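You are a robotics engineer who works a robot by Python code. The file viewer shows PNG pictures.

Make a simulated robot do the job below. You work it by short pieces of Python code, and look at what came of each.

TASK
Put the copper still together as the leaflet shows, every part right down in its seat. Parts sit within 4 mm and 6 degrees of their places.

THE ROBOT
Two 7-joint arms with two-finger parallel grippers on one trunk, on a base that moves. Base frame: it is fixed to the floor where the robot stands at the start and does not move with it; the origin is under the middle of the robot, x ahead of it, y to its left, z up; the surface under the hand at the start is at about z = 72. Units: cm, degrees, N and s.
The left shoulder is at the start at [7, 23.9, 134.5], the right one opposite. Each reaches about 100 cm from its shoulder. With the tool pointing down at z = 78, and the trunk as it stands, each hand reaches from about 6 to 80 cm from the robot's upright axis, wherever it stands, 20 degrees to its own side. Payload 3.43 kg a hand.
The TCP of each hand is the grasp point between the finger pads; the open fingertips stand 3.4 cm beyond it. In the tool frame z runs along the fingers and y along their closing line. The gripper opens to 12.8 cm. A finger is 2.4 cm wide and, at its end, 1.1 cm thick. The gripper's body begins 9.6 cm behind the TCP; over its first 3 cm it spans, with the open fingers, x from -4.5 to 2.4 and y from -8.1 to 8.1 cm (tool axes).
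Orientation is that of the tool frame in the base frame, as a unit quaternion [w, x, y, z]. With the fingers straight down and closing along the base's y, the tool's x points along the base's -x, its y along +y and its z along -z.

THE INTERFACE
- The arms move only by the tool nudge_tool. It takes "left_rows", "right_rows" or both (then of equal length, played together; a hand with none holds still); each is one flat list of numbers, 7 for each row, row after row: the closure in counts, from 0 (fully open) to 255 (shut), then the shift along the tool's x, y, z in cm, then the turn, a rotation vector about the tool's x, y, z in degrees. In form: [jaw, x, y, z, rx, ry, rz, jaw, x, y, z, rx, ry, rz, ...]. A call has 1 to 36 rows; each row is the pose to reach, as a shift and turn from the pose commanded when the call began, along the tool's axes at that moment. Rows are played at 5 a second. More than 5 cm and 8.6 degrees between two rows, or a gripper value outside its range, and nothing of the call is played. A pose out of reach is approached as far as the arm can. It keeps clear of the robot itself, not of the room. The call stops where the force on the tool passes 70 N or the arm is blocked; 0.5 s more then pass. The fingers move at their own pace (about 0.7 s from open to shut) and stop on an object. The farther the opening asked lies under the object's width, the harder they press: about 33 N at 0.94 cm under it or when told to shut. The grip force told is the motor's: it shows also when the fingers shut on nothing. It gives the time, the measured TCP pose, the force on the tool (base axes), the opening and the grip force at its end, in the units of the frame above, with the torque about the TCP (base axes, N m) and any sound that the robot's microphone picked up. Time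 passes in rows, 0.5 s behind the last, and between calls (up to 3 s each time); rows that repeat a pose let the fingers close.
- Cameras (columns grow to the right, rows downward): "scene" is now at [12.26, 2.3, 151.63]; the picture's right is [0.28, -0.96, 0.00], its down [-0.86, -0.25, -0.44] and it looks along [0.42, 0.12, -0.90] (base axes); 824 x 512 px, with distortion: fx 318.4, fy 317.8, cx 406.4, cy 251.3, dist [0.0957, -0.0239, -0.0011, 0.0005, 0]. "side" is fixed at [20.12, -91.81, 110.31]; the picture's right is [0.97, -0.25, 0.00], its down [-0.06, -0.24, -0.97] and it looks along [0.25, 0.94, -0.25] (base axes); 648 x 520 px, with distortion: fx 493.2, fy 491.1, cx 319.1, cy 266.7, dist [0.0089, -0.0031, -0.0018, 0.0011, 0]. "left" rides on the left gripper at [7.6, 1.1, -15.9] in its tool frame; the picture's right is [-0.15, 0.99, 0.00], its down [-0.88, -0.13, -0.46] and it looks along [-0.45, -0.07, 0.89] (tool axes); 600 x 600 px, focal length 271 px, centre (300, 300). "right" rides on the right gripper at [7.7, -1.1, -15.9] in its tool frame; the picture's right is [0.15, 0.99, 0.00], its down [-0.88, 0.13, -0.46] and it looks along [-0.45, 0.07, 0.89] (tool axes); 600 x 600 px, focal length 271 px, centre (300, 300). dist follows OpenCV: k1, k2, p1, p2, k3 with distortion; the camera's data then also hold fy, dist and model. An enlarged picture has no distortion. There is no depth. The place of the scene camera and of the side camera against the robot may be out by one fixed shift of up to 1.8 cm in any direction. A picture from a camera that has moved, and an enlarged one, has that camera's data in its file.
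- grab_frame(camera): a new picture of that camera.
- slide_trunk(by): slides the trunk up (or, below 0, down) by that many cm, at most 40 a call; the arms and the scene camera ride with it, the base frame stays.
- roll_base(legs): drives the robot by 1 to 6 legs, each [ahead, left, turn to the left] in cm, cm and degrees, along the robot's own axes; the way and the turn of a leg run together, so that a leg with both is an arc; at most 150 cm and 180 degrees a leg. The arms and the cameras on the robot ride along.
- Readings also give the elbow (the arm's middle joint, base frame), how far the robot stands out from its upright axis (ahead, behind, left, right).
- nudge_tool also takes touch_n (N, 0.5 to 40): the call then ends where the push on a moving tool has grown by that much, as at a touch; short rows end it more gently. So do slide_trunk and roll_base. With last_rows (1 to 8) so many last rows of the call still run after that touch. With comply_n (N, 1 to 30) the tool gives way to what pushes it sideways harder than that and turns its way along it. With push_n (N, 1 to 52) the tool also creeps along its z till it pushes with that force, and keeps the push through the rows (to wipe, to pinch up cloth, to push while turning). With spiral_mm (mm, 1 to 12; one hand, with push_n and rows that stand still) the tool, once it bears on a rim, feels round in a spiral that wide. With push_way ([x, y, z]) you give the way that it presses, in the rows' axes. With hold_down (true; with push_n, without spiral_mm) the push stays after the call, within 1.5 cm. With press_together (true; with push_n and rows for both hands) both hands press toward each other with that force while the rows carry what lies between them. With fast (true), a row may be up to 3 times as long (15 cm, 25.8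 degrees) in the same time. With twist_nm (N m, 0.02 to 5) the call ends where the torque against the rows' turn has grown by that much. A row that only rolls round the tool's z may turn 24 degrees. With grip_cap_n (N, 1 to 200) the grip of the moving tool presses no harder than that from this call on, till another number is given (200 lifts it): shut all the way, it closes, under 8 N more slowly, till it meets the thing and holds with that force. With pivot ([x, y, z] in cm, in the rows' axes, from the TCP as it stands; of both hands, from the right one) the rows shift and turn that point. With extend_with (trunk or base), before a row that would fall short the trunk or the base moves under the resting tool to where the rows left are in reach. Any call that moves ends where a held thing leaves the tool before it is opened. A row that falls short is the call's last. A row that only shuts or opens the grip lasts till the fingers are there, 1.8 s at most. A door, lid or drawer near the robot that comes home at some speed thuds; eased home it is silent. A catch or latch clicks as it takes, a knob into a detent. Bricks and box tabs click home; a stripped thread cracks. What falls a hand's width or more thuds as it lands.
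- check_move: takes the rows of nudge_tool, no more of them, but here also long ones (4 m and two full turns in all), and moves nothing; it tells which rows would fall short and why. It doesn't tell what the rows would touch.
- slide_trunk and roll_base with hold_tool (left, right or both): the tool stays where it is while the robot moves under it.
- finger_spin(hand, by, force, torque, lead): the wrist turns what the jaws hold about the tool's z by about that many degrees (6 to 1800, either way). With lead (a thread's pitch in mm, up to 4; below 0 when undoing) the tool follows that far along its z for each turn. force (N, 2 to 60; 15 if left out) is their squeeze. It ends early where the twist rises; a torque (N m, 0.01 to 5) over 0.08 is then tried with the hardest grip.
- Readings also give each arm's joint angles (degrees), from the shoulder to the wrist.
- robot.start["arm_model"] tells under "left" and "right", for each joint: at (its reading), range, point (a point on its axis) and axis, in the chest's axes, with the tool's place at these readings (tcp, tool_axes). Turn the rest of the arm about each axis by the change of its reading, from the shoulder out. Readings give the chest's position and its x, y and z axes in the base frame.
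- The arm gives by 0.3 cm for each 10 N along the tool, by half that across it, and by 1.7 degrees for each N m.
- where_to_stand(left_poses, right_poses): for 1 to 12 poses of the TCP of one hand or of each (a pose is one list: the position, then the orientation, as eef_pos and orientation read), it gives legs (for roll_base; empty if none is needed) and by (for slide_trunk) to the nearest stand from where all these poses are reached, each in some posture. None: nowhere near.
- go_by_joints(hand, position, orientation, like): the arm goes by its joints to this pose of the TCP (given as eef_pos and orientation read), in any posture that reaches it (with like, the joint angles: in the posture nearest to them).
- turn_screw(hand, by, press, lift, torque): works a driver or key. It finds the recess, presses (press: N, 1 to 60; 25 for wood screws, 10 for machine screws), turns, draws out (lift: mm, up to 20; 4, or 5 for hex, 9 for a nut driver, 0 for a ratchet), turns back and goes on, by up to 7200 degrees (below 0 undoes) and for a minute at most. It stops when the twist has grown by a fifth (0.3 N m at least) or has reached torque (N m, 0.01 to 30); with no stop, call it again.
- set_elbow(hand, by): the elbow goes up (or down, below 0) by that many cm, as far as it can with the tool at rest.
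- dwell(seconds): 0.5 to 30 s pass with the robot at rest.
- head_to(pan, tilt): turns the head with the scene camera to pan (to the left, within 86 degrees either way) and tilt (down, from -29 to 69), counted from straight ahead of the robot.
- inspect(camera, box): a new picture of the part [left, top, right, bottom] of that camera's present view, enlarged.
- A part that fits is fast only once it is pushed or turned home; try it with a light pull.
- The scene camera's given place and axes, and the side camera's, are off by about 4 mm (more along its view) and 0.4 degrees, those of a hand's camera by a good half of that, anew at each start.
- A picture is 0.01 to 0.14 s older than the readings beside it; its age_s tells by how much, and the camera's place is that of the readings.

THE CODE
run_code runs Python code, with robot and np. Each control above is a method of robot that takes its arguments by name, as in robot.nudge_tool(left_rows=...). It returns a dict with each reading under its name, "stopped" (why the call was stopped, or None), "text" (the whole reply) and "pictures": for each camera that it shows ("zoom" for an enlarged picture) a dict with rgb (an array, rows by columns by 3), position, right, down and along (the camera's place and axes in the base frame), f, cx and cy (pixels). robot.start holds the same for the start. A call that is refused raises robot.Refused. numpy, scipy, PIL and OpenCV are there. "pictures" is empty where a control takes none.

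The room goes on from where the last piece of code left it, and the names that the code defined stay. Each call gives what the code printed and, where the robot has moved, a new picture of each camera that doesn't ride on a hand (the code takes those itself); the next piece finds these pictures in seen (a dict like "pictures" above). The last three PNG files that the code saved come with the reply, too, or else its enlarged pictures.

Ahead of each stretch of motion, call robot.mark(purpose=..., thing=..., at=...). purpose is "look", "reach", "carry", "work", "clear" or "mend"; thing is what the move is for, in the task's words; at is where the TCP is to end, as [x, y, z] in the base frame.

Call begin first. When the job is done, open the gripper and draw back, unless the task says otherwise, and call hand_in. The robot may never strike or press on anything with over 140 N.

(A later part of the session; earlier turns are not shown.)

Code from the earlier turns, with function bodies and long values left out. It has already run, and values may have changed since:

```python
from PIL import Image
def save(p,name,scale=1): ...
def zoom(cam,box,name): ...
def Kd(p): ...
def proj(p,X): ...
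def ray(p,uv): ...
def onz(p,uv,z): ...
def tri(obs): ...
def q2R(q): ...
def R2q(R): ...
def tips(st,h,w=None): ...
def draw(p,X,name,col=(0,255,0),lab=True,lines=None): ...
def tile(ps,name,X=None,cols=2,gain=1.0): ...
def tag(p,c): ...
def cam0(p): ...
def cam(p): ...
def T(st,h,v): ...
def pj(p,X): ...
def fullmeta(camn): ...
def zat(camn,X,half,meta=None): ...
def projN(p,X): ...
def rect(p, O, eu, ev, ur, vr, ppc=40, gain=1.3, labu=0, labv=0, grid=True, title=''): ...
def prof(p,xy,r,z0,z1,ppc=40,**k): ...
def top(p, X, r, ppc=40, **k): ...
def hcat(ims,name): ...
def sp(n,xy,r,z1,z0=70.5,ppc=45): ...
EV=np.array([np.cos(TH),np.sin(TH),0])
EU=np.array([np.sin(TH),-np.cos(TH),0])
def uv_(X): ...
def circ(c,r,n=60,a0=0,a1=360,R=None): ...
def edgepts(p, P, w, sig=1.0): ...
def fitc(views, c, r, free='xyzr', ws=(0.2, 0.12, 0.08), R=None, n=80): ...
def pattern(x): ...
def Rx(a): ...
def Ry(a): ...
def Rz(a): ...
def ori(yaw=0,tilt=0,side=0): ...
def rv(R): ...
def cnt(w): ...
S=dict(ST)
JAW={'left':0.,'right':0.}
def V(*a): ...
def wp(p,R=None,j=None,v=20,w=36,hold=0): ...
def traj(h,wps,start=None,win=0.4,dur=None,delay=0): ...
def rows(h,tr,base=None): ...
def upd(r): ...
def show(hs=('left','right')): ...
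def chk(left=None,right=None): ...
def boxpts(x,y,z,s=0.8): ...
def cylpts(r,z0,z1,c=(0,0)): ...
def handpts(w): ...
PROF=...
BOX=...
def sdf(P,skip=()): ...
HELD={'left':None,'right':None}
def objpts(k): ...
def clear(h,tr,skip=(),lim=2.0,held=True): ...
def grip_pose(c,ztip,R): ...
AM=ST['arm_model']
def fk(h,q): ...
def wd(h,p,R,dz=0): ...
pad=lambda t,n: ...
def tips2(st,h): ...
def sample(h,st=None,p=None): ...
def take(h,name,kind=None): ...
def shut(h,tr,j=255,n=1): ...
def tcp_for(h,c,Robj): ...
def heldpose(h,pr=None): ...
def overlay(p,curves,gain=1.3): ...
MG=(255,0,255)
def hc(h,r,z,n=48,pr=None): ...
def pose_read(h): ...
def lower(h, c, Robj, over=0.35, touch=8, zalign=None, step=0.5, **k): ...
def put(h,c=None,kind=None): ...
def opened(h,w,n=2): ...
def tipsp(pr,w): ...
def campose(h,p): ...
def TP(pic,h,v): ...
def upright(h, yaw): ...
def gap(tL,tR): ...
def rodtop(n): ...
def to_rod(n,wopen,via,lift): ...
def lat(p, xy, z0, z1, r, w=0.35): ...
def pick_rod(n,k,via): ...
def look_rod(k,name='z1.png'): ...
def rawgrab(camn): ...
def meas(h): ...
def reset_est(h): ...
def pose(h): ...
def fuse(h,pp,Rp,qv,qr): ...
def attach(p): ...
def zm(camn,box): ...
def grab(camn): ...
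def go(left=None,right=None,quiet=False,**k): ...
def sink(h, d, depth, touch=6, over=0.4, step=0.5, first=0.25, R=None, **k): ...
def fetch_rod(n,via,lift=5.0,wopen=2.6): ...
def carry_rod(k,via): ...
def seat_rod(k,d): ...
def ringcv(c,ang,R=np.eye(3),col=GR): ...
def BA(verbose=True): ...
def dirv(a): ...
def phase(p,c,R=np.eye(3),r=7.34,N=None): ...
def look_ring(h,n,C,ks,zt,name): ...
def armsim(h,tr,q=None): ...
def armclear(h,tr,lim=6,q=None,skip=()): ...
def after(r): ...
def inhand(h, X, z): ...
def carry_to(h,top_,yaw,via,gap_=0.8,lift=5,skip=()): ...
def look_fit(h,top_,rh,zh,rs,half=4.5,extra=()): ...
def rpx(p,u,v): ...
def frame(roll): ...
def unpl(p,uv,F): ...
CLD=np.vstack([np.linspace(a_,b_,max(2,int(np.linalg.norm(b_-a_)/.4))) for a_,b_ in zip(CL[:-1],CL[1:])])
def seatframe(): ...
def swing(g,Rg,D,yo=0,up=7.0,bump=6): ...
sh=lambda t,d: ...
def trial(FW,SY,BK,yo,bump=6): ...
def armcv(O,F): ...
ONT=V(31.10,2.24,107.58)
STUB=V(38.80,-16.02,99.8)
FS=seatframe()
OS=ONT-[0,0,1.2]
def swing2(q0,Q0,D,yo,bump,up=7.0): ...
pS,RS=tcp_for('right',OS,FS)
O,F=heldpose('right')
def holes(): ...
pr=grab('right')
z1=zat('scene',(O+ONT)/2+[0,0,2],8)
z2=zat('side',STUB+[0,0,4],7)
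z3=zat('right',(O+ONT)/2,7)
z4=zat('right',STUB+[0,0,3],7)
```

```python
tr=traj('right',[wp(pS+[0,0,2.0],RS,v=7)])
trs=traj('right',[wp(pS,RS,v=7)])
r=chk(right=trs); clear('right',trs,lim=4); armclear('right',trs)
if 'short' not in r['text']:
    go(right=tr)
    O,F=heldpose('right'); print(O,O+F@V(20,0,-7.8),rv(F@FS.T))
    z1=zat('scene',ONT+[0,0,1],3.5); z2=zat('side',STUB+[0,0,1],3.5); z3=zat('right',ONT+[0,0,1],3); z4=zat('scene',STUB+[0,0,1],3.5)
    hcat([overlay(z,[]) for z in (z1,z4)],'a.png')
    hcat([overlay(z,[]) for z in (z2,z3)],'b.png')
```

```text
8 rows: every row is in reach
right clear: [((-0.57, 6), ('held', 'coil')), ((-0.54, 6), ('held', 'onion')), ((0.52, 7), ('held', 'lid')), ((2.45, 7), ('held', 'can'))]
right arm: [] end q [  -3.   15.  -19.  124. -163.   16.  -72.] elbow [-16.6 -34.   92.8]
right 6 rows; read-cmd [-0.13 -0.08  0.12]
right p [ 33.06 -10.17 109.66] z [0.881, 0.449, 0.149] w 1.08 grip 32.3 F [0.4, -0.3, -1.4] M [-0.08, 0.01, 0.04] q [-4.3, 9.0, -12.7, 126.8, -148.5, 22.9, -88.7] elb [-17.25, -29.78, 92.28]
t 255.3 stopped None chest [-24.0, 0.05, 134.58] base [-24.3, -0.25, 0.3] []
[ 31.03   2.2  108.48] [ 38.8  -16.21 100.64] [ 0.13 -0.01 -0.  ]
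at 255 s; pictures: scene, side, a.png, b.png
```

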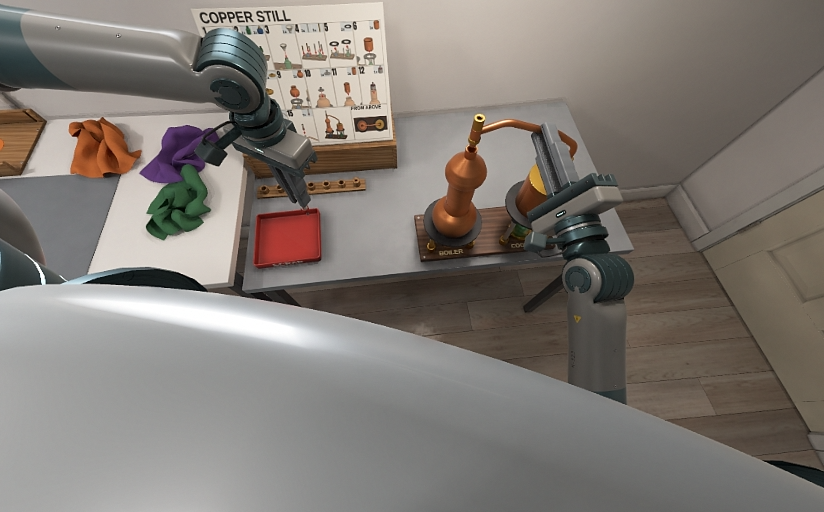

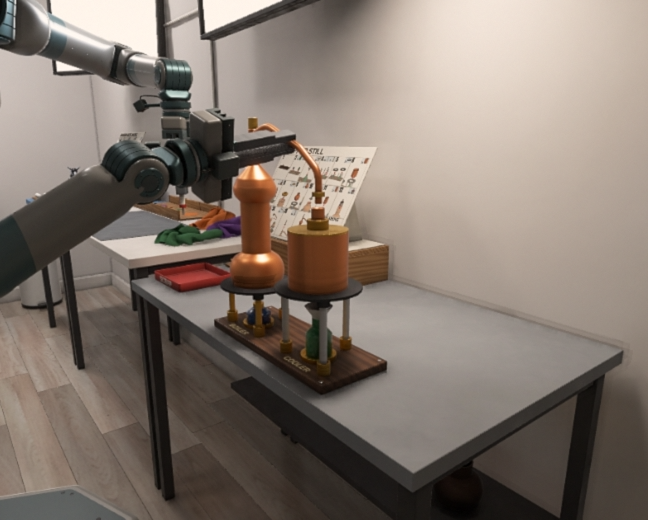

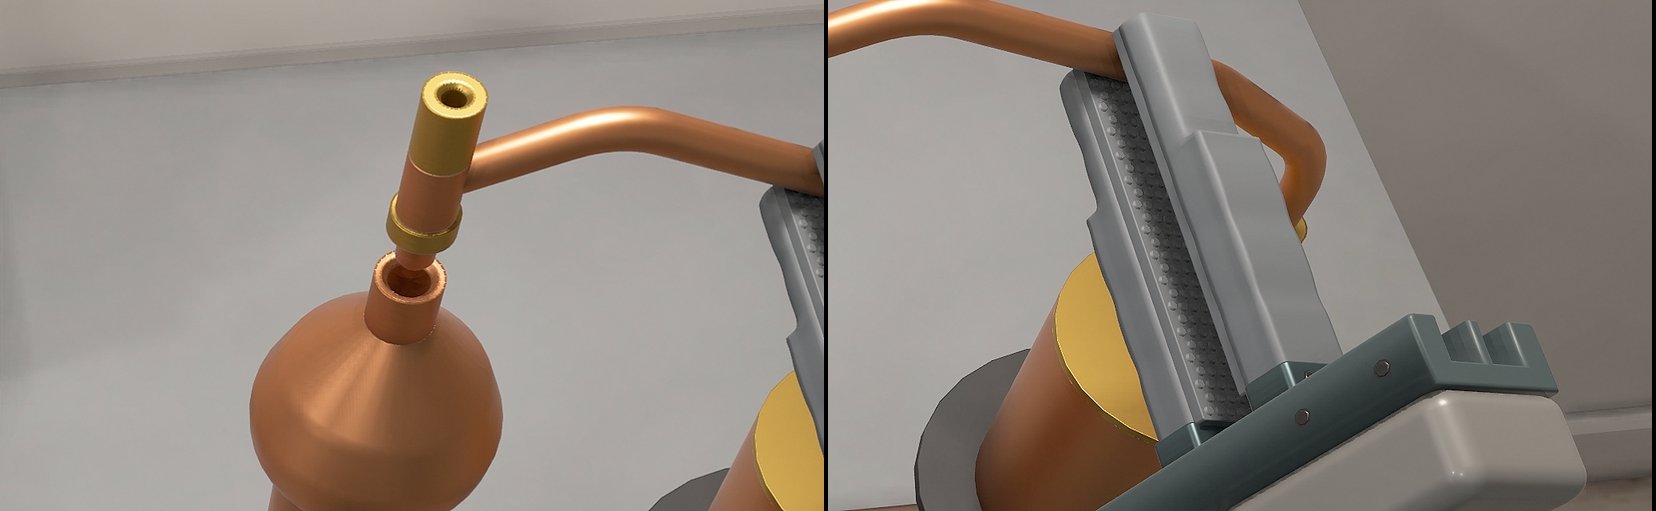

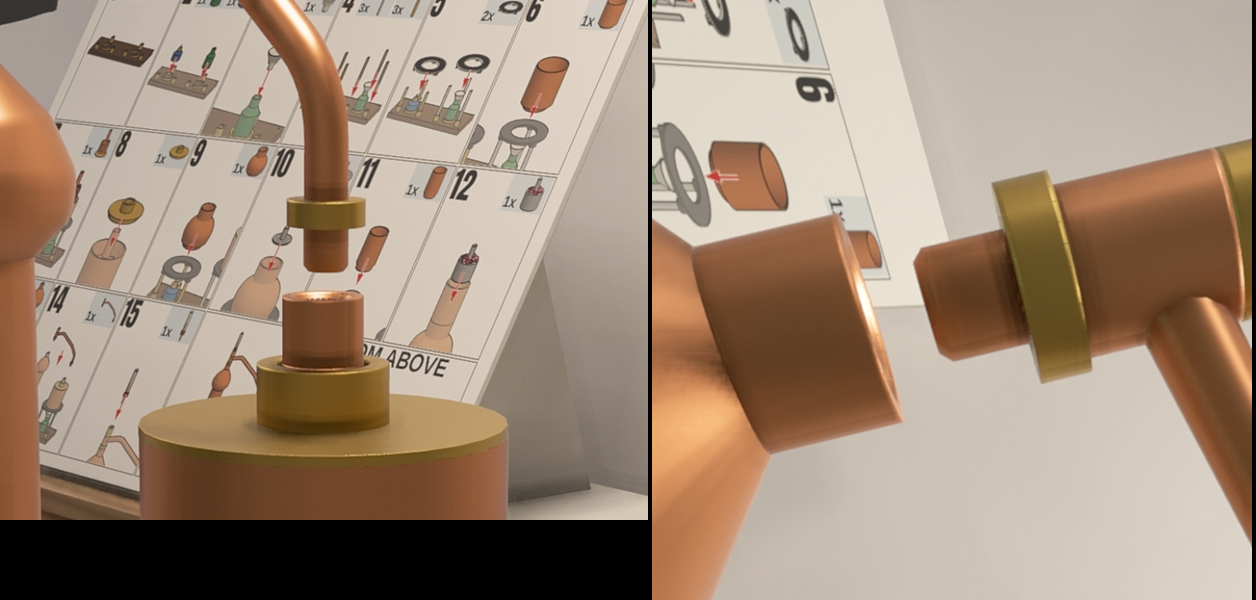

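```python
O2=O+F@V(20,0,-7.8)
print('hand: neck',lat(z3,ONT,106.2,107.3,1.1),'spigot',lat(z3,ONT,108.6,109.3,.6),'collar',lat(z3,ONT,109.7,110.15,1.08),'tee',lat(z3,ONT,112.4,113.6,.9) )
print('scene: neck',lat(z1,ONT,106.2,107.3,1.1),'spigot',lat(z1,ONT,108.6,109.3,.6),'collar',lat(z1,ONT,109.7,110.15,1.08),'tee',lat(z1,ONT,112.4,113.9,.9))
print('side: stub',lat(z2,STUB,98.3,99.6,1.1),'spigot',lat(z2,STUB,100.7,101.5,.6),'collar',lat(z2,STUB,101.85,102.35,1.08),'pipe',lat(z2,STUB,102.7,104,.6))
hcat([prof(z3,ONT,2.2,105,113,70),prof(z1,ONT,2.2,105,115.5,70),prof(z2,STUB,2.2,97,105,70)],'a.png')
z5=zat('side',ONT+[0,0,4],3.5)
hcat([overlay(z5,armcv(O,F)+holes()),overlay(z1,armcv(O,F)+holes())],'b.png')
print('side tee',lat(z5,ONT,112.8,114,.9))
```

```text
hand: neck (np.float64(0.015), 1.085, np.float64(3.883), array([ 0.63, -0.78,  0.  ])) spigot (np.float64(0.015), 0.585, np.float64(4.139), array([ 0.63, -0.78,  0.  ])) collar (np.float64(0.02), 1.05, np.float64(3.189), array([ 0.63, -0.78,  0.  ])) tee (np.float64(0.345), 0.93, np.float64(0.0), array([ 0.63, -0.78,  0.  ]))
scene: neck (np.float64(0.03), 1.1, np.float64(3.554), array([ 0.01, -1.  ,  0.  ])) spigot (np.float64(0.275), 0.615, np.float64(0.243), array([ 0.01, -1.  ,  0.  ])) collar (np.float64(0.0), 1.05, np.float64(3.558), array([ 0.01, -1.  ,  0.  ])) tee (np.float64(-0.005), 0.885, np.float64(3.085), array([ 0.01, -1.  ,  0.  ]))
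side: stub (np.float64(-0.015), 1.085, np.float64(4.429), array([ 0.97, -0.25,  0.  ])) spigot (np.float64(0.065), 0.585, np.float64(4.241), array([ 0.97, -0.25,  0.  ])) collar (np.float64(0.07), 1.05, np.float64(4.031), array([ 0.97, -0.25,  0.  ])) pipe (np.float64(0.075), 0.585, np.float64(3.662), array([ 0.97, -0.25,  0.  ]))
side tee (np.float64(0.015), 0.885, np.float64(1.658), array([ 0.99, -0.13,  0.  ]))
at 255 s; pictures: a.png, b.png
```

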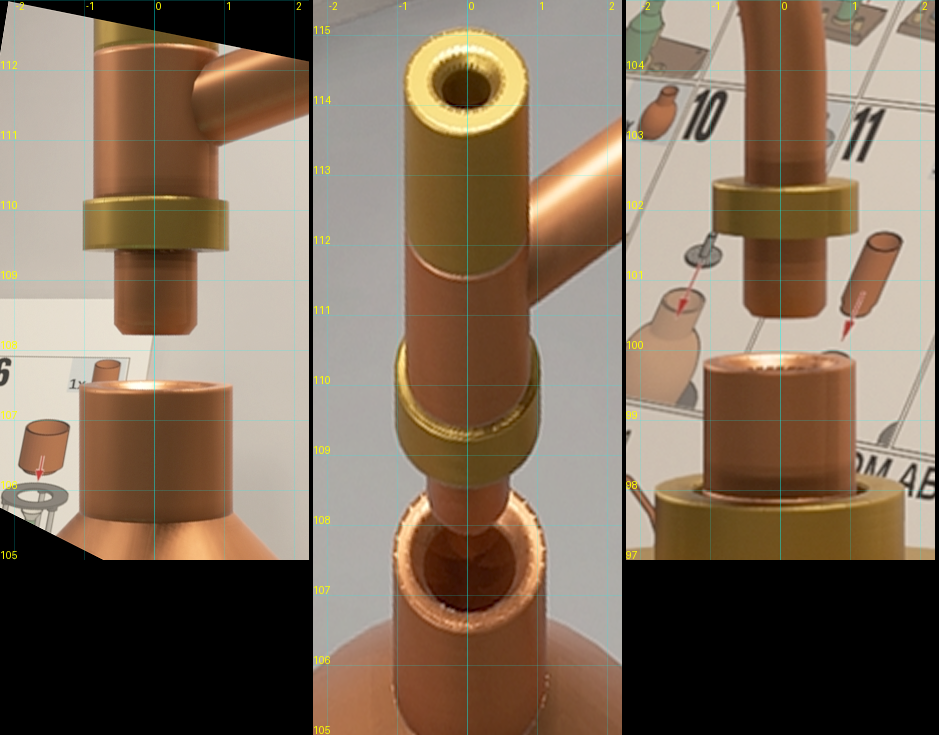

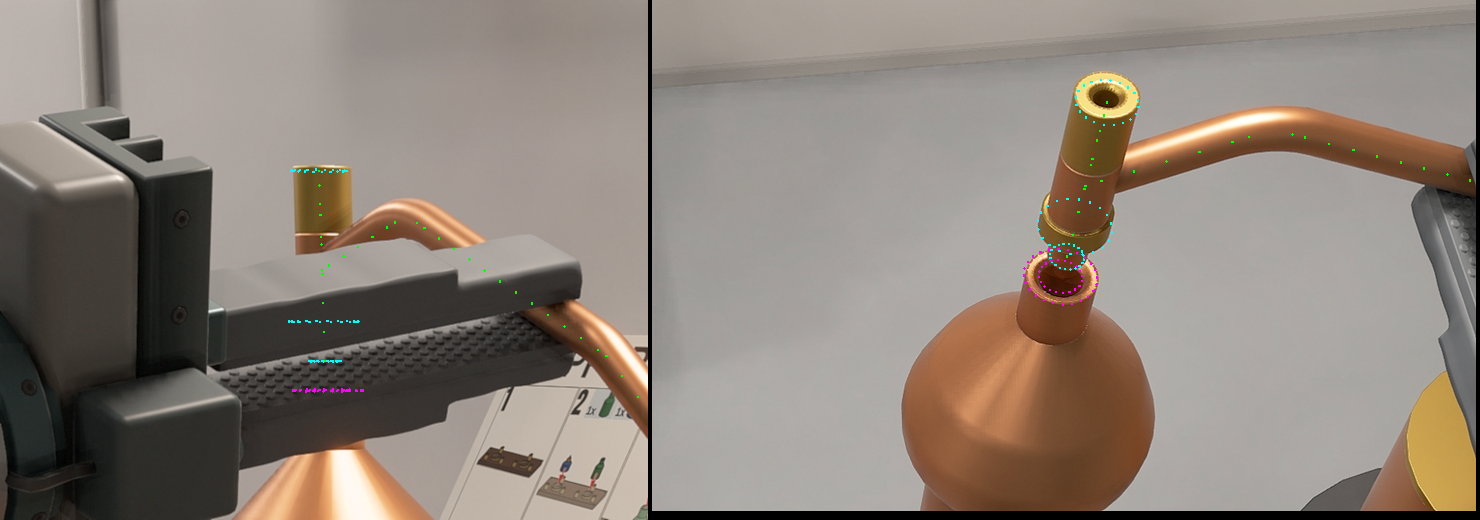

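```python
r=sink('right',(-0.025,0.05),1.9,touch=8,over=0.35,step=0.4)
print(r['stopped'])
O,F=heldpose('right')
z1=zat('scene',ONT+[0,0,1],3.5); z2=zat('side',STUB+[0,0,1],3.5); z3=zat('right',ONT+[0,0,1],3)
hcat([prof(z3,ONT,2.2,104.5,111.5,70),prof(z1,ONT,2.2,104.5,114,70),prof(z2,STUB,2.2,96,104,70)],'a.png')
```

```text
right 6 rows; read-cmd [-0.01  0.07  0.39]
right p [ 33.03 -10.1  107.56] z [0.881, 0.446, 0.159] w 1.08 grip 33.3 F [0.0, 0.3, 5.4] M [0.08, -0.1, -0.01] q [-5.4, 9.2, -13.3, 124.0, -144.1, 18.9, -93.8] elb [-18.02, -29.87, 92.39]
t 256.9 stopped None chest [-24.15, 0.02, 134.47] base [-24.3, -0.25, 0.3] []
went down 2.09 of 1.9
None
at 257 s; pictures: scene, side, a.png
```

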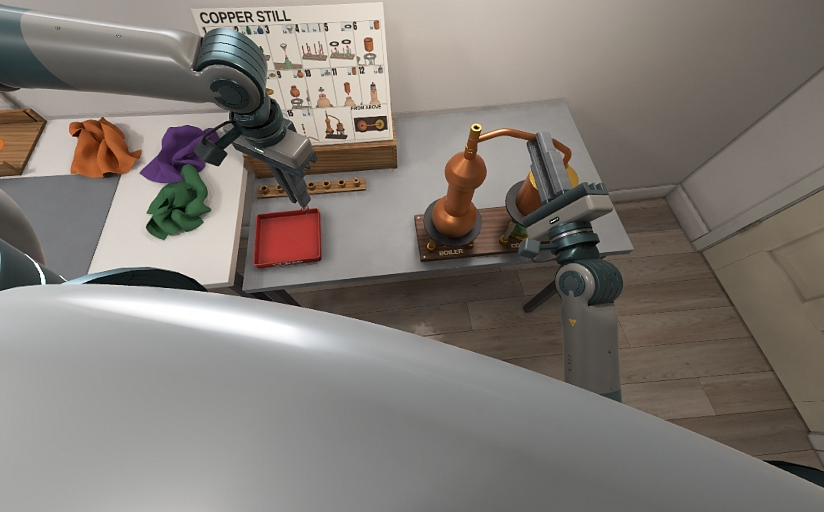

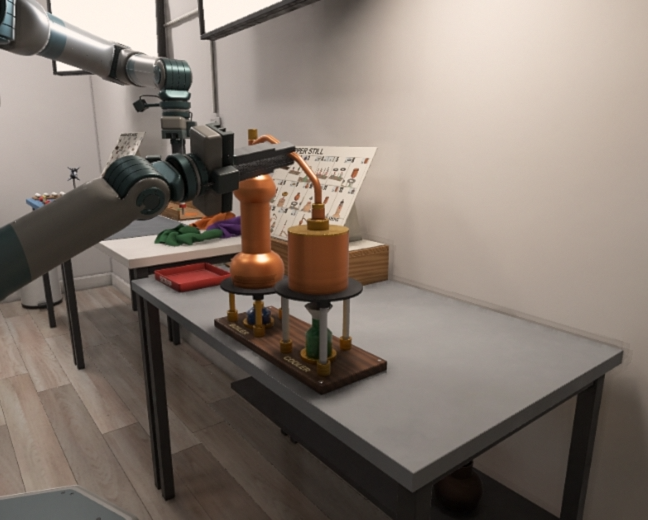

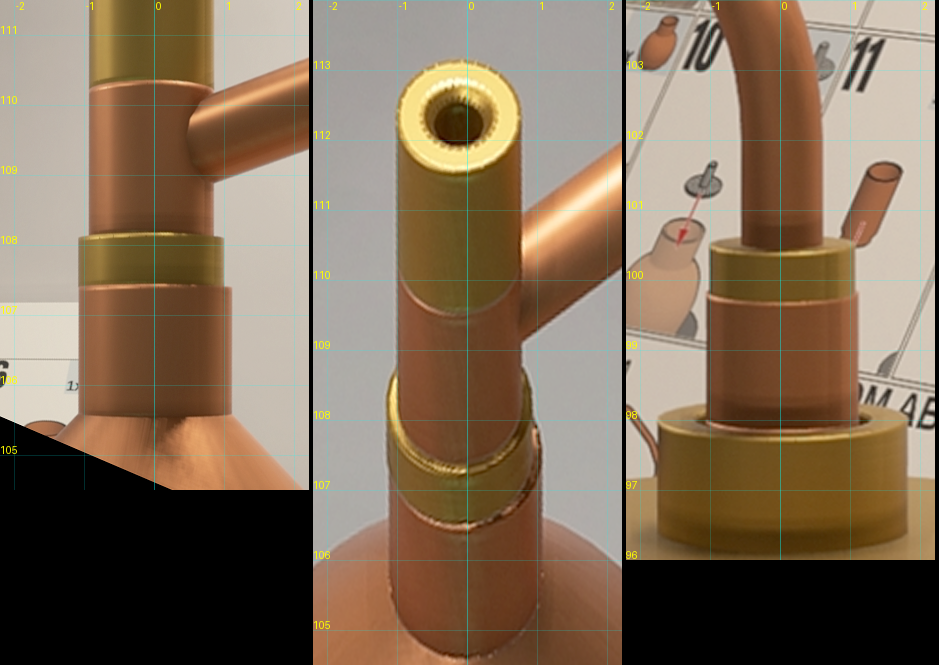

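```python
pl,Rl=pose('left'); print(pl,Rl)
zs=zat('side',pl+[0,0,-5],6); zc=zat('scene',pl+[0,0,-5],6); zl=zat('left',pl+[0,0,-5],4)
hcat([prof(zs,pl,2.5,88,101,55),prof(zc,pl,2.5,88,101,55),prof(zl,pl,2.5,88,101,55)],'a.png')
hcat([overlay(zl,[]),overlay(zc,[])],'b.png')
zq=zm('scene',[270,90,400,170]); overlay(zq,[]).save('c.png')
print([ (a,np.round(b,0)) for a,b in zip(range(7),AM['left']['range'])])
```

```text
[ 17.24  32.84 100.99] [[-0.99  0.17  0.  ]
 [ 0.17  0.99 -0.  ]
 [-0.   -0.   -1.  ]]
[(0, array([-66., 170.])), (1, array([-23., 147.])), (2, array([-147.,  147.])), (3, array([  2., 144.])), (4, array([-164.,  164.])), (5, array([-115.,  115.])), (6, array([-172.,  172.]))]
at 257 s; pictures: a.png, b.png, c.png
```

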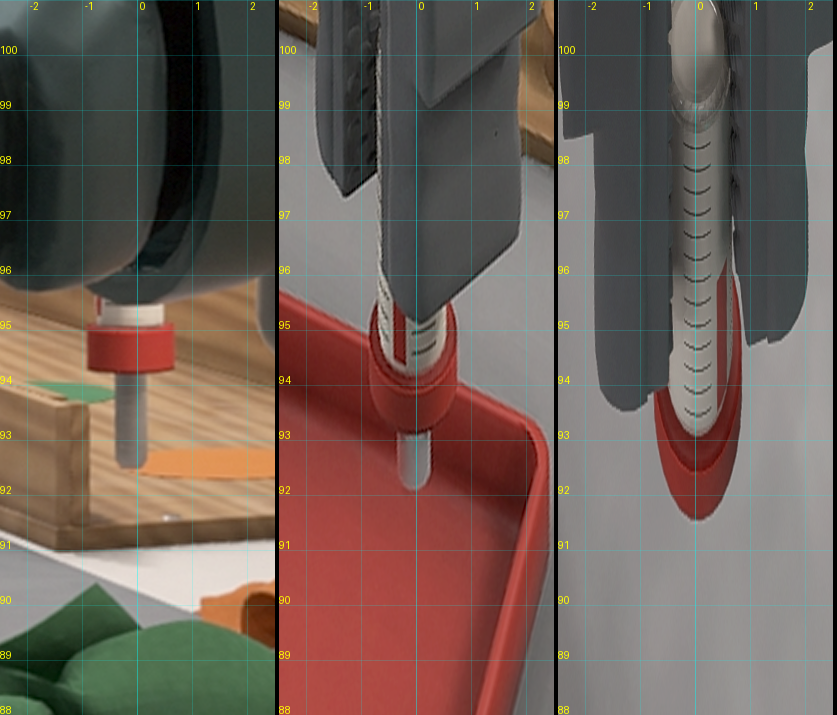

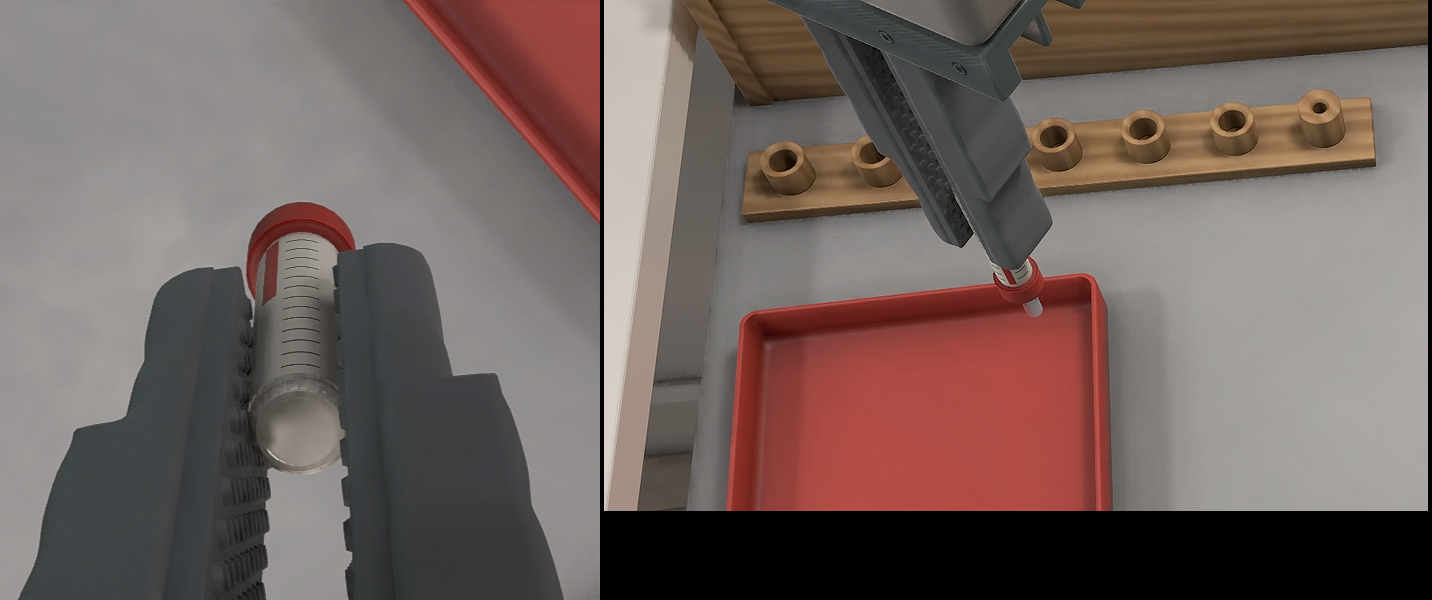

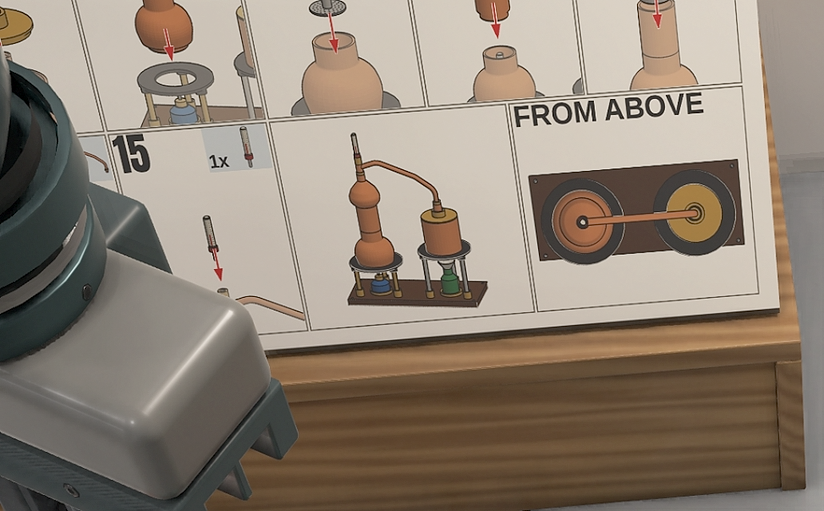

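```python
HELD['left']['p']=V(0.07,0,8.55); PROF['thermo']=[(0.3,0,1.8),(0.78,1.8,2.65),(0.6,2.65,8.0)]
ARMP=OS+CLD@FS.T
TT=V(31.1,2.30,112.25)
pr_,Rr_=pose('right')
HR=HELD['right']; 
for yaw in (-10,-30,-50,10):
    Rt=ori(yaw); pt=TT+[0,0,0.7]-Rt@HELD['left']['p']
    tl=traj('left',[wp(V(21,24,116),None),wp(pt+[-1.5,4,3.5],Rt),wp(pt+[0,0,1.5],Rt,v=12),wp(pt,Rt,v=6)])
    print(yaw,pt,wd('left',pt,Rt)); chk(left=tl); armclear('left',tl); clear('left',tl,lim=4)
for back in (8,12,16):
    t=traj('right',[wp(pr_-back*Rr_[:,2],Rr_,v=12)]); chk(right=t); armclear('right',t); print(wd('right',t[-1][0],Rr_))
```

```text
-10 [ 31.17   2.29 121.5 ] 54.34887779900251
16 rows: every row is in reach
left arm: [] end q [100.  19. -87. 101. 101. -94.  72.] elbow [ 23.1  35.  142. ]
left clear: [((0.1, 15), ('held', 'arm'))]
-30 [ 31.16   2.26 121.5 ] 54.35041314665125
16 rows: every row is in reach
left arm: [] end q [ 99.  19. -86. 101. 100. -95.  52.] elbow [ 23.2  34.9 141.5]
left clear: [((0.1, 15), ('held', 'arm'))]
-50 [ 31.14   2.25 121.5 ] 54.34372673200668
16 rows: every row is in reach
left arm: [] end q [ 99.  19. -85. 101.  99. -96.  32.] elbow [ 23.3  34.9 141. ]
left clear: [((0.1, 15), ('held', 'arm'))]
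10 [ 31.17   2.31 121.5 ] 54.339305213285186
16 rows: every row is in reach
left arm: [] end q [101.  19. -88. 101. 101. -93.  91.] elbow [ 23.   35.  142.5]
left clear: [((0.1, 15), ('held', 'arm'))]
6 rows: every row is in reach
right arm: [] end q [ -16.   16.  -13.  130. -141.   12.  -94.] elbow [-25.5 -35.4  93.8]
39.221356694227936
7 rows: every row is in reach
right arm: [] end q [ -21.   20.  -12.  132. -140.    8.  -94.] elbow [-29.1 -38.5  95.7]
37.88158738337181
9 rows: every row is in reach
right arm: [] end q [ -27.   25.  -12.  134. -139.    1.  -94.] elbow [-32.4 -41.8  98.3]
36.928505310020476
at 257 s; pictures: scene, side
```

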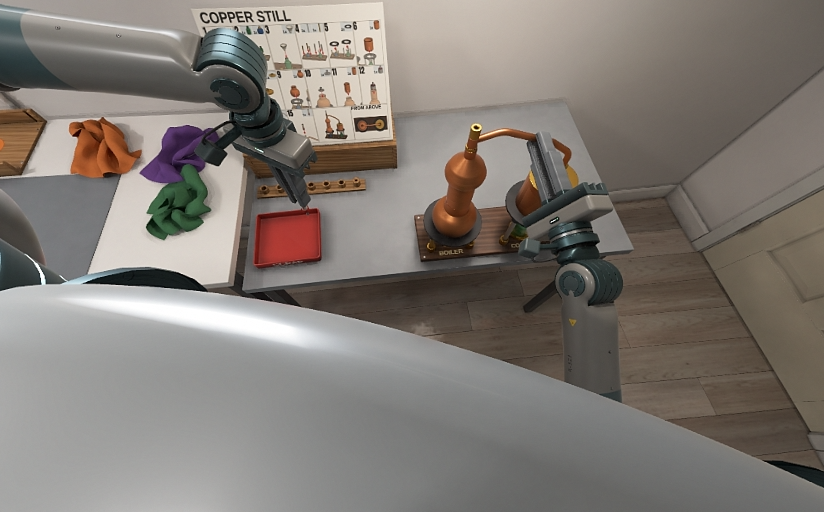

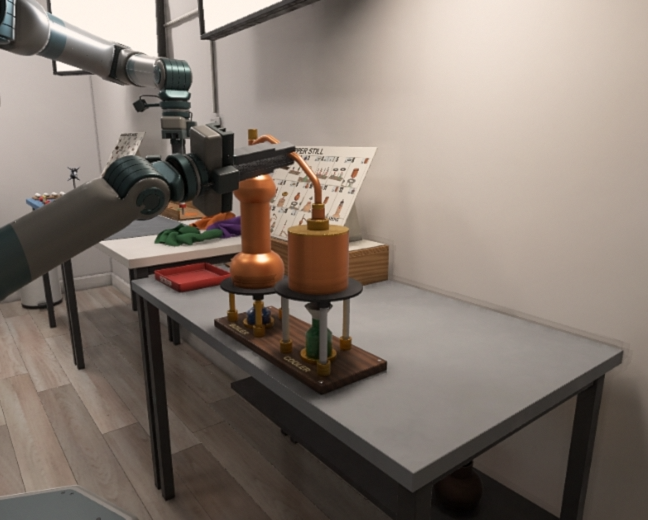

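```python
pr2=grab('right'); Image.fromarray(np.asarray(pr2['rgb'])).save('r.png')
print(EU,EV,{k:v for k,v in BOX.items()})
for uv in [(492,160),(500,133),(599,108),(503,185),(599,183),(597,265)]:
    c,v=ray(pr,uv); print(uv,c.round(1),v.round(2),'elev',np.degrees(np.arcsin(v[2]/np.linalg.norm(v))).round(1), [ (c+v*(d-c@EV)/(v@EV)).round(0) for d in (75,90)])
for z in (135,145,155,160): print(z,proj(pr,V(31,2,z)),proj(pr2,V(31,2,z)))
```

```text
[ 0.39 -0.92  0.  ] [0.92 0.39 0.  ] {'table': ((-47, 59), (21, 80), (60, 72)), 'wall': ((-200, 200), (79.5, 100), (0, 250)), 'stand': ((-44, -1.8), (57, 79), (72, 82.5)), 'board': ((2, 38), (22, 38.2), (72, 73.87)), 'tray': ((-44, np.float64(-25.52967429931199)), (np.float64(26.89615269003318), np.float64(42.98056809348139)), (72, 74.6)), 'rack': ((-44, -12.5), (49.5, 53.2), (72, 74.8))}
(492, 160) [ 15.9 -10.7 114.2] [0.73 0.24 0.64] elev 39.9 [array([ 77.,  10., 168.]), array([ 92.,  14., 181.])]
(500, 133) [ 15.9 -10.7 114.2] [0.7  0.3  0.65] elev 40.9 [array([ 75.,  15., 170.]), array([ 89.,  20., 183.])]
(599, 108) [ 15.9 -10.7 114.2] [0.58 0.24 0.78] elev 51.2 [array([ 75.,  15., 194.]), array([ 89.,  20., 213.])]
(503, 185) [ 15.9 -10.7 114.2] [0.73 0.17 0.66] elev 41.2 [array([ 80.,   4., 172.]), array([ 95.,   7., 185.])]
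(599, 183) [ 15.9 -10.7 114.2] [0.62 0.09 0.78] elev 51.4 [array([ 82.,  -1., 198.]), array([ 97.,   1., 217.])]
(597, 265) [ 15.9 -10.7 114.2] [ 0.65 -0.1   0.76] elev 49.1 [array([ 91., -23., 202.]), array([109., -25., 223.])]
135 [576.48   3.77] [670.32  -7.31]
145 [730.87 -33.22] [810.04 -40.75]
155 [878.71 -68.64] [942.79 -72.52]
160 [950.3  -85.79] [1006.71  -87.82]
at 257 s; pictures: r.png
```

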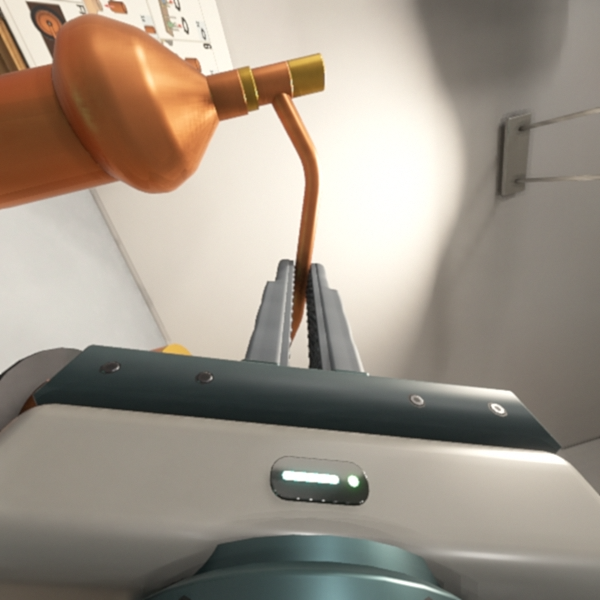

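```python
pr_,Rr_=pose('right')
pe=pr_-13*Rr_[:,2]
robot.mark(purpose='clear',thing='pipe arm',at=[float(x) for x in pe])
j1=cnt(3.2)
t=opened('right',3.2,2)+traj('right',[wp(pr_-3*Rr_[:,2],Rr_,j1,v=10),wp(pe,Rr_,cnt(7),v=16)],start=(pr_,Rr_,j1))
HELD['right']=None
r=chk(right=t); clear('right',t,lim=3)
if 'short' not in r['text']:
    go(right=t)
    z1=zat('scene',ONT+[0,0,1],3.5); z2=zat('side',STUB+[0,0,1],3.5); z3=zat('right',ONT+[0,0,2],4); z5=zat('side',ONT+[0,0,2],3.5)
    hcat([prof(z3,ONT,2.2,104.5,113.5,65),prof(z1,ONT,2.2,104.5,114,65),prof(z5,ONT,2.2,104.5,113.5,65),prof(z2,STUB,2.2,96,104,65)],'a.png')
    pr3=grab('right'); overlay(pr3,[(np.array([[31,2,z] for z in range(112,162,2)]),MG)],1).save('r.png')
    for nm,z in(('hand',z3),('scene',z1),('side',z5)): print(nm,lat(z,TT,110.4,112.0,.9),lat(z,TT,106,107.2,1.1))
```

```text
9 rows: every row is in reach
right clear: [((0.78, 2), ('hand', 'arm'))]
right 9 rows; read-cmd [ 0.14 -0.06 -0.03]
right p [ 21.66 -15.93 105.48] z [0.881, 0.446, 0.156] w 6.92 grip 0.1 F [1.0, 0.0, 0.9] M [0.06, 0.01, 0.02] q [-23.3, 21.8, -11.6, 133.3, -139.0, 6.4, -94.5] elb [-30.24, -39.32, 96.42]
t 260.4 stopped None chest [-24.13, -0.03, 134.45] base [-24.3, -0.25, 0.3] []
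hand (np.float64(-0.055), 0.885, np.float64(3.632), array([ 0.57, -0.82,  0.  ])) (np.float64(0.005), 1.085, np.float64(3.635), array([ 0.57, -0.82,  0.  ]))
scene (np.float64(-0.075), 0.885, np.float64(3.369), array([ 0.02, -1.  ,  0.  ])) (np.float64(0.02), 1.1, np.float64(2.712), array([ 0.02, -1.  ,  0.  ]))
side (np.float64(-0.075), 0.885, np.float64(1.669), array([ 0.99, -0.12,  0.  ])) (np.float64(-0.065), 1.085, np.float64(1.651), array([ 0.99, -0.12,  0.  ]))
at 260 s; pictures: scene, side, a.png, r.png
```

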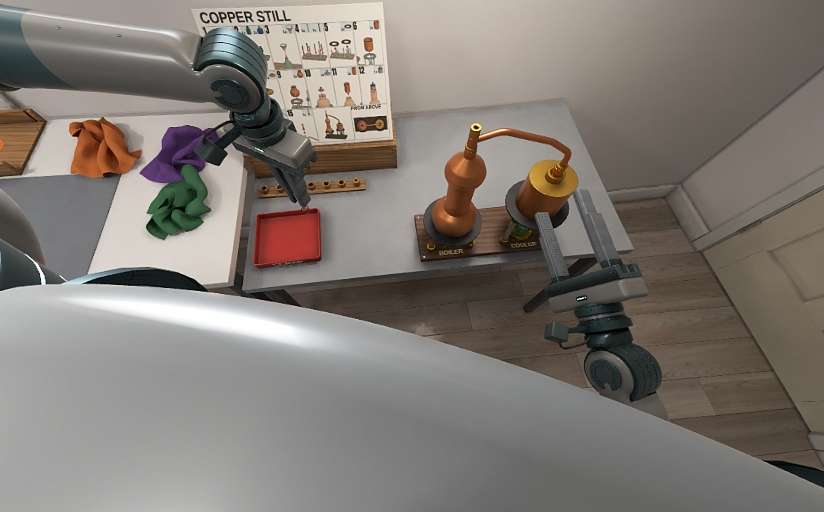

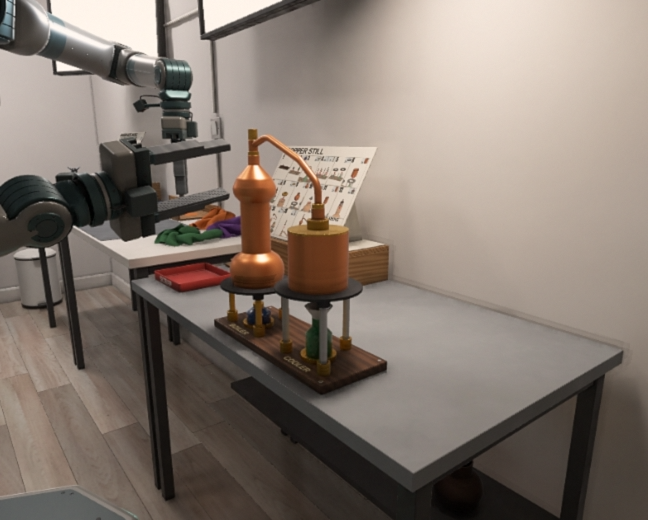

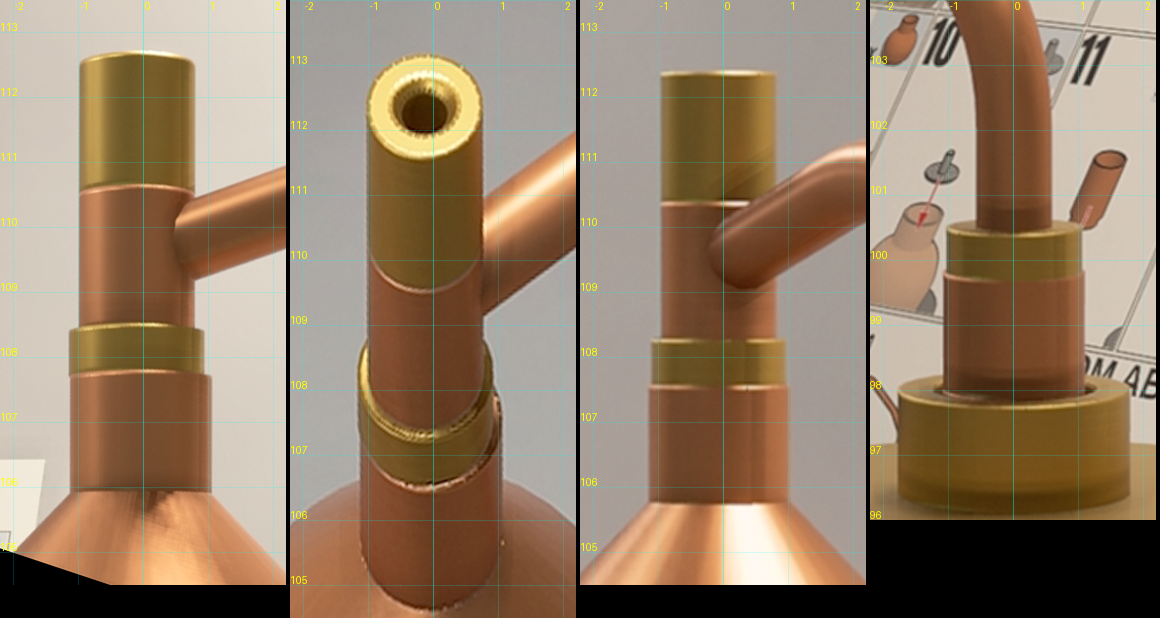

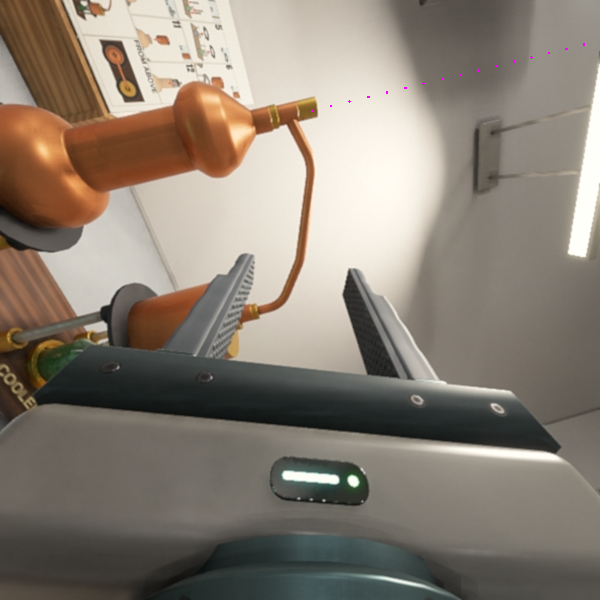

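```python
print('plate',tri([(pr,(503,185)),(pr2,(524,179)),(pr3,(497,174))]),tri([(pr,(500,133)),(pr2,(521,127)),(pr3,(495,131))]))
for uv in [(578,255),(588,173),(597,102)]:
    c,v=ray(pr3,uv); print(uv,[ (c+v*(z-c[2])/v[2]).round(0) for z in (150,160,170,180)])
for uv in [(597,265)]:
    c,v=ray(pr,uv); print(uv,[ (c+v*(z-c[2])/v[2]).round(0) for z in (150,160,170,180)])
# in-hand offset of the stem
pl,Rl=pose('left'); b,_=heldpose('left')
zs=zat('side',pl+[0,0,-5],6); zc=zat('scene',pl+[0,0,-5],6); zl=zat('left',pl+[0,0,-5],4)
print('side',lat(zs,b,92.7,94.0,.3,.25),lat(zs,b,94.35,95.0,.78)); print('scene',lat(zc,b,92.4,93.0,.3,.25),lat(zc,b,94.3,95.0,.78)); print('hand',lat(zl,b,94.2,94.6,.78))
```

```text
plate (array([ 84.11,   5.14, 175.91]), [0.4, 0.2, 0.6]) (array([ 87.56,  19.93, 182.33]), [0.52, 0.12, 0.46])
(578, 255) [array([ 44., -21., 150.]), array([ 53., -22., 160.]), array([ 62., -23., 170.]), array([ 71., -24., 180.])]
(588, 173) [array([ 40., -10., 150.]), array([ 48.,  -8., 160.]), array([ 56.,  -7., 170.]), array([ 64.,  -5., 180.])]
(597, 102) [array([ 37.,  -2., 150.]), array([ 44.,   2., 160.]), array([ 52.,   5., 170.]), array([ 59.,   8., 180.])]
(597, 265) [array([ 46., -16., 150.]), array([ 55., -17., 160.]), array([ 64., -18., 170.]), array([ 72., -20., 180.])]
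side (np.float64(-0.005), 0.315, np.float64(0.043), array([1.  , 0.02, 0.  ])) (np.float64(-0.12), 0.81, np.float64(0.13), array([1.  , 0.02, 0.  ]))
scene (np.float64(0.04), 0.3, np.float64(2.721), array([ 0.72, -0.7 ,  0.  ])) (np.float64(0.025), 0.795, np.float64(1.791), array([ 0.72, -0.7 ,  0.  ]))
hand (np.float64(-0.01), 0.81, np.float64(0.968), array([-0.33, -0.94,  0.  ]))
at 260 s; pictures: 712_zoom.png, 714_zoom.png, 716_zoom.png
```

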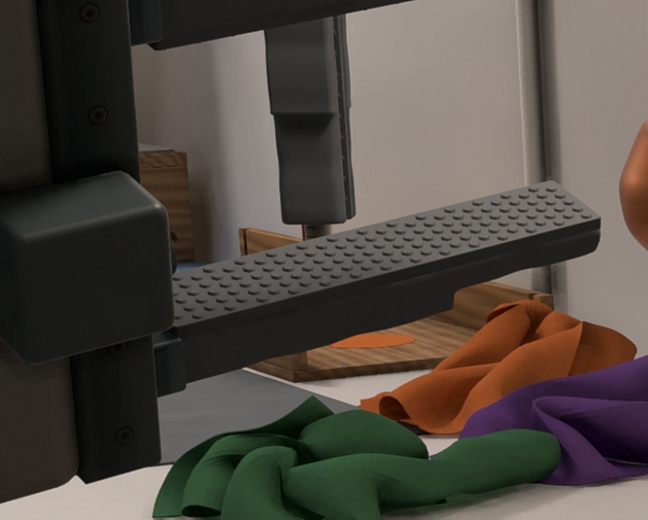

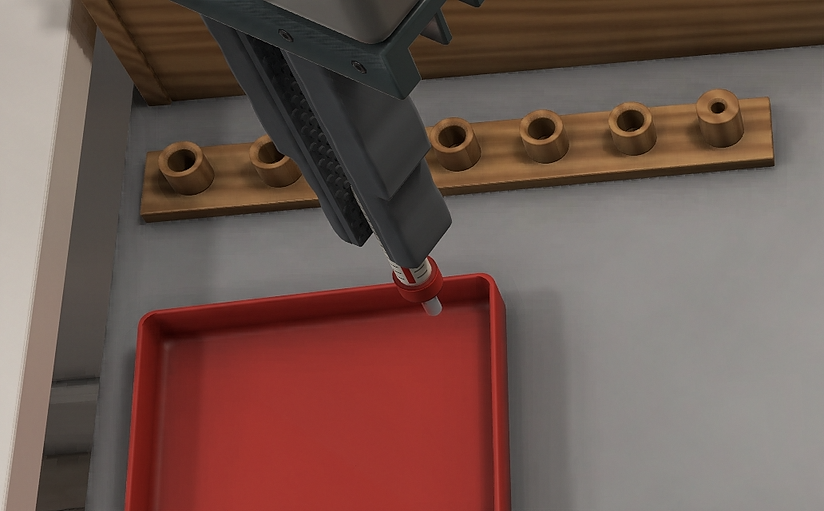

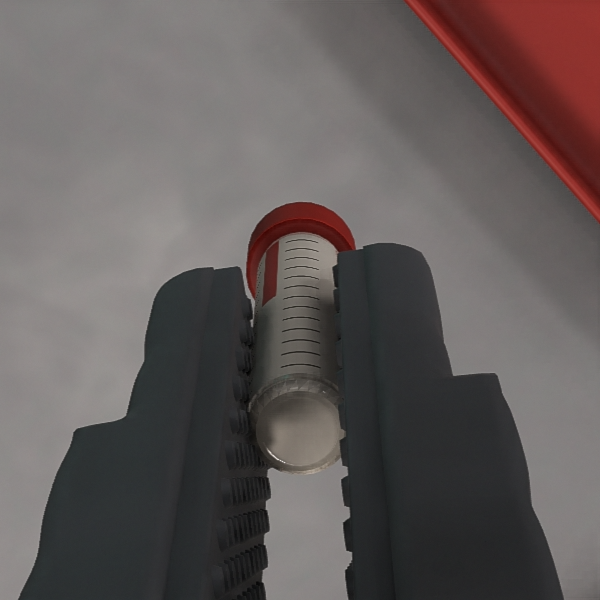

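```python
TT=V(31.03,2.37,112.35)
Rt=ori(-10); pt=TT+[0,0,0.7]-Rt@HELD['left']['p']
robot.mark(purpose='carry',thing='thermometer',at=[float(x) for x in pt-[0,0,2.5]])
tl=traj('left',[wp(V(23.5,19.5,117.5),Rt),wp(pt+[-2.2,4.8,2.3],Rt),wp(pt+[0,0,1.8],Rt,v=12),wp(pt,Rt,v=5)])
r=chk(left=tl); armclear('left',tl); clear('left',tl,lim=4)
print([ (q[0]+q[1]@HELD['left']['p']-TT).round(1) for q in tl])
pr_,Rr_=pose('right'); print('gap',gap(tl,[(pr_,Rr_,JAW['right'])]*len(tl)))
if 'short' not in r['text']:
    go(left=tl)
    b,Rb=heldpose('left'); print(b-TT,Rb[:,2])
    z1=zat('scene',TT+[0,0,1.5],3.5); z3=zat('right',TT+[0,0,2],4); z5=zat('side',TT+[0,0,2],3.5)
    hcat([prof(z,TT,1.8,110,119,75) for z in (z3,z1,z5)],'a.png')
    for nm,z in(('hand',z3),('scene',z1),('side',z5)): print(nm,'tee',lat(z,TT,110.8,112.1,.9),'stem',lat(z,TT,113.4,114.4,.3,.25)[:3],'collar',lat(z,TT,115.0,115.6,.78)[:3],'body',lat(z,TT,116.2,117.5,.58)[:3])
```

```text
16 rows: every row is in reach
left arm: [] end q [100.  20. -87. 101. 101. -95.  72.] elbow [ 23.1  35.1 141.9]
left clear: [((0.18, 15), ('held', 'arm'))]
[array([-13.5,  29.8, -19.1]), array([-12.8,  28.2, -17.1]), array([-11.7,  25.9, -14.3]), array([-10.6,  23.6, -11.4]), array([-9.6, 21.3, -8.6]), array([-8.5, 19. , -5.8]), array([-7.3, 16.5, -3.4]), array([-6. , 13.5, -1.5]), array([-4.6, 10.4,  0.1]), array([-3.3,  7.2,  1.7]), array([-2.1,  4.5,  2.6]), array([-1. ,  2.3,  2.7]), array([-0.3,  0.7,  2.4]), array([-0. ,  0. ,  1.6]), array([0., 0., 1.]), array([0. , 0. , 0.7])]
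gap [np.float64(37.9), np.float64(36.8), np.float64(35.6), np.float64(34.7), np.float64(33.5), np.float64(32.6), np.float64(31.1), np.float64(29.2), np.float64(27.1), np.float64(24.9), np.float64(23.0), np.float64(21.2), np.float64(19.9), np.float64(19.1), np.float64(18.7), np.float64(18.6)]
left 16 rows; read-cmd [-0.02 -0.08 -0.04]
left p [ 31.08   2.29 121.57] z [0.002, 0.0, -1.0] w 1.05 grip 20.4 F [-0.3, 0.5, 0.1] M [0.02, -0.01, 0.01] q [100.3, 19.5, -86.5, 101.9, 100.6, -94.6, 73.0] elb [23.28, 35.09, 141.91]
t 264.6 stopped None chest [-23.94, 0.06, 134.5] base [-24.3, -0.25, 0.3] []
[ 0.   -0.07  0.67] [-0. -0.  1.]
hand tee (np.float64(0.005), 0.885, np.float64(3.406), array([ 0.57, -0.82,  0.  ])) stem (np.float64(-0.02), 0.3, np.float64(3.382)) collar (np.float64(-0.025), 0.795, np.float64(5.863)) body (np.float64(-0.03), 0.61, np.float64(2.752))
scene tee (np.float64(-0.015), 0.885, np.float64(3.315), array([ 0.02, -1.  ,  0.  ])) stem (np.float64(-0.02), 0.3, np.float64(2.584)) collar (np.float64(-0.025), 0.795, np.float64(4.484)) body (np.float64(-0.01), 0.61, np.float64(0.913))
side tee (np.float64(0.015), 0.885, np.float64(1.617), array([ 0.99, -0.12,  0.  ])) stem (np.float64(-0.045), 0.285, np.float64(1.843)) collar (np.float64(-0.06), 0.78, np.float64(3.28)) body (np.float64(-0.065), 0.595, np.float64(2.768))
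at 265 s; pictures: scene, side, a.png
```

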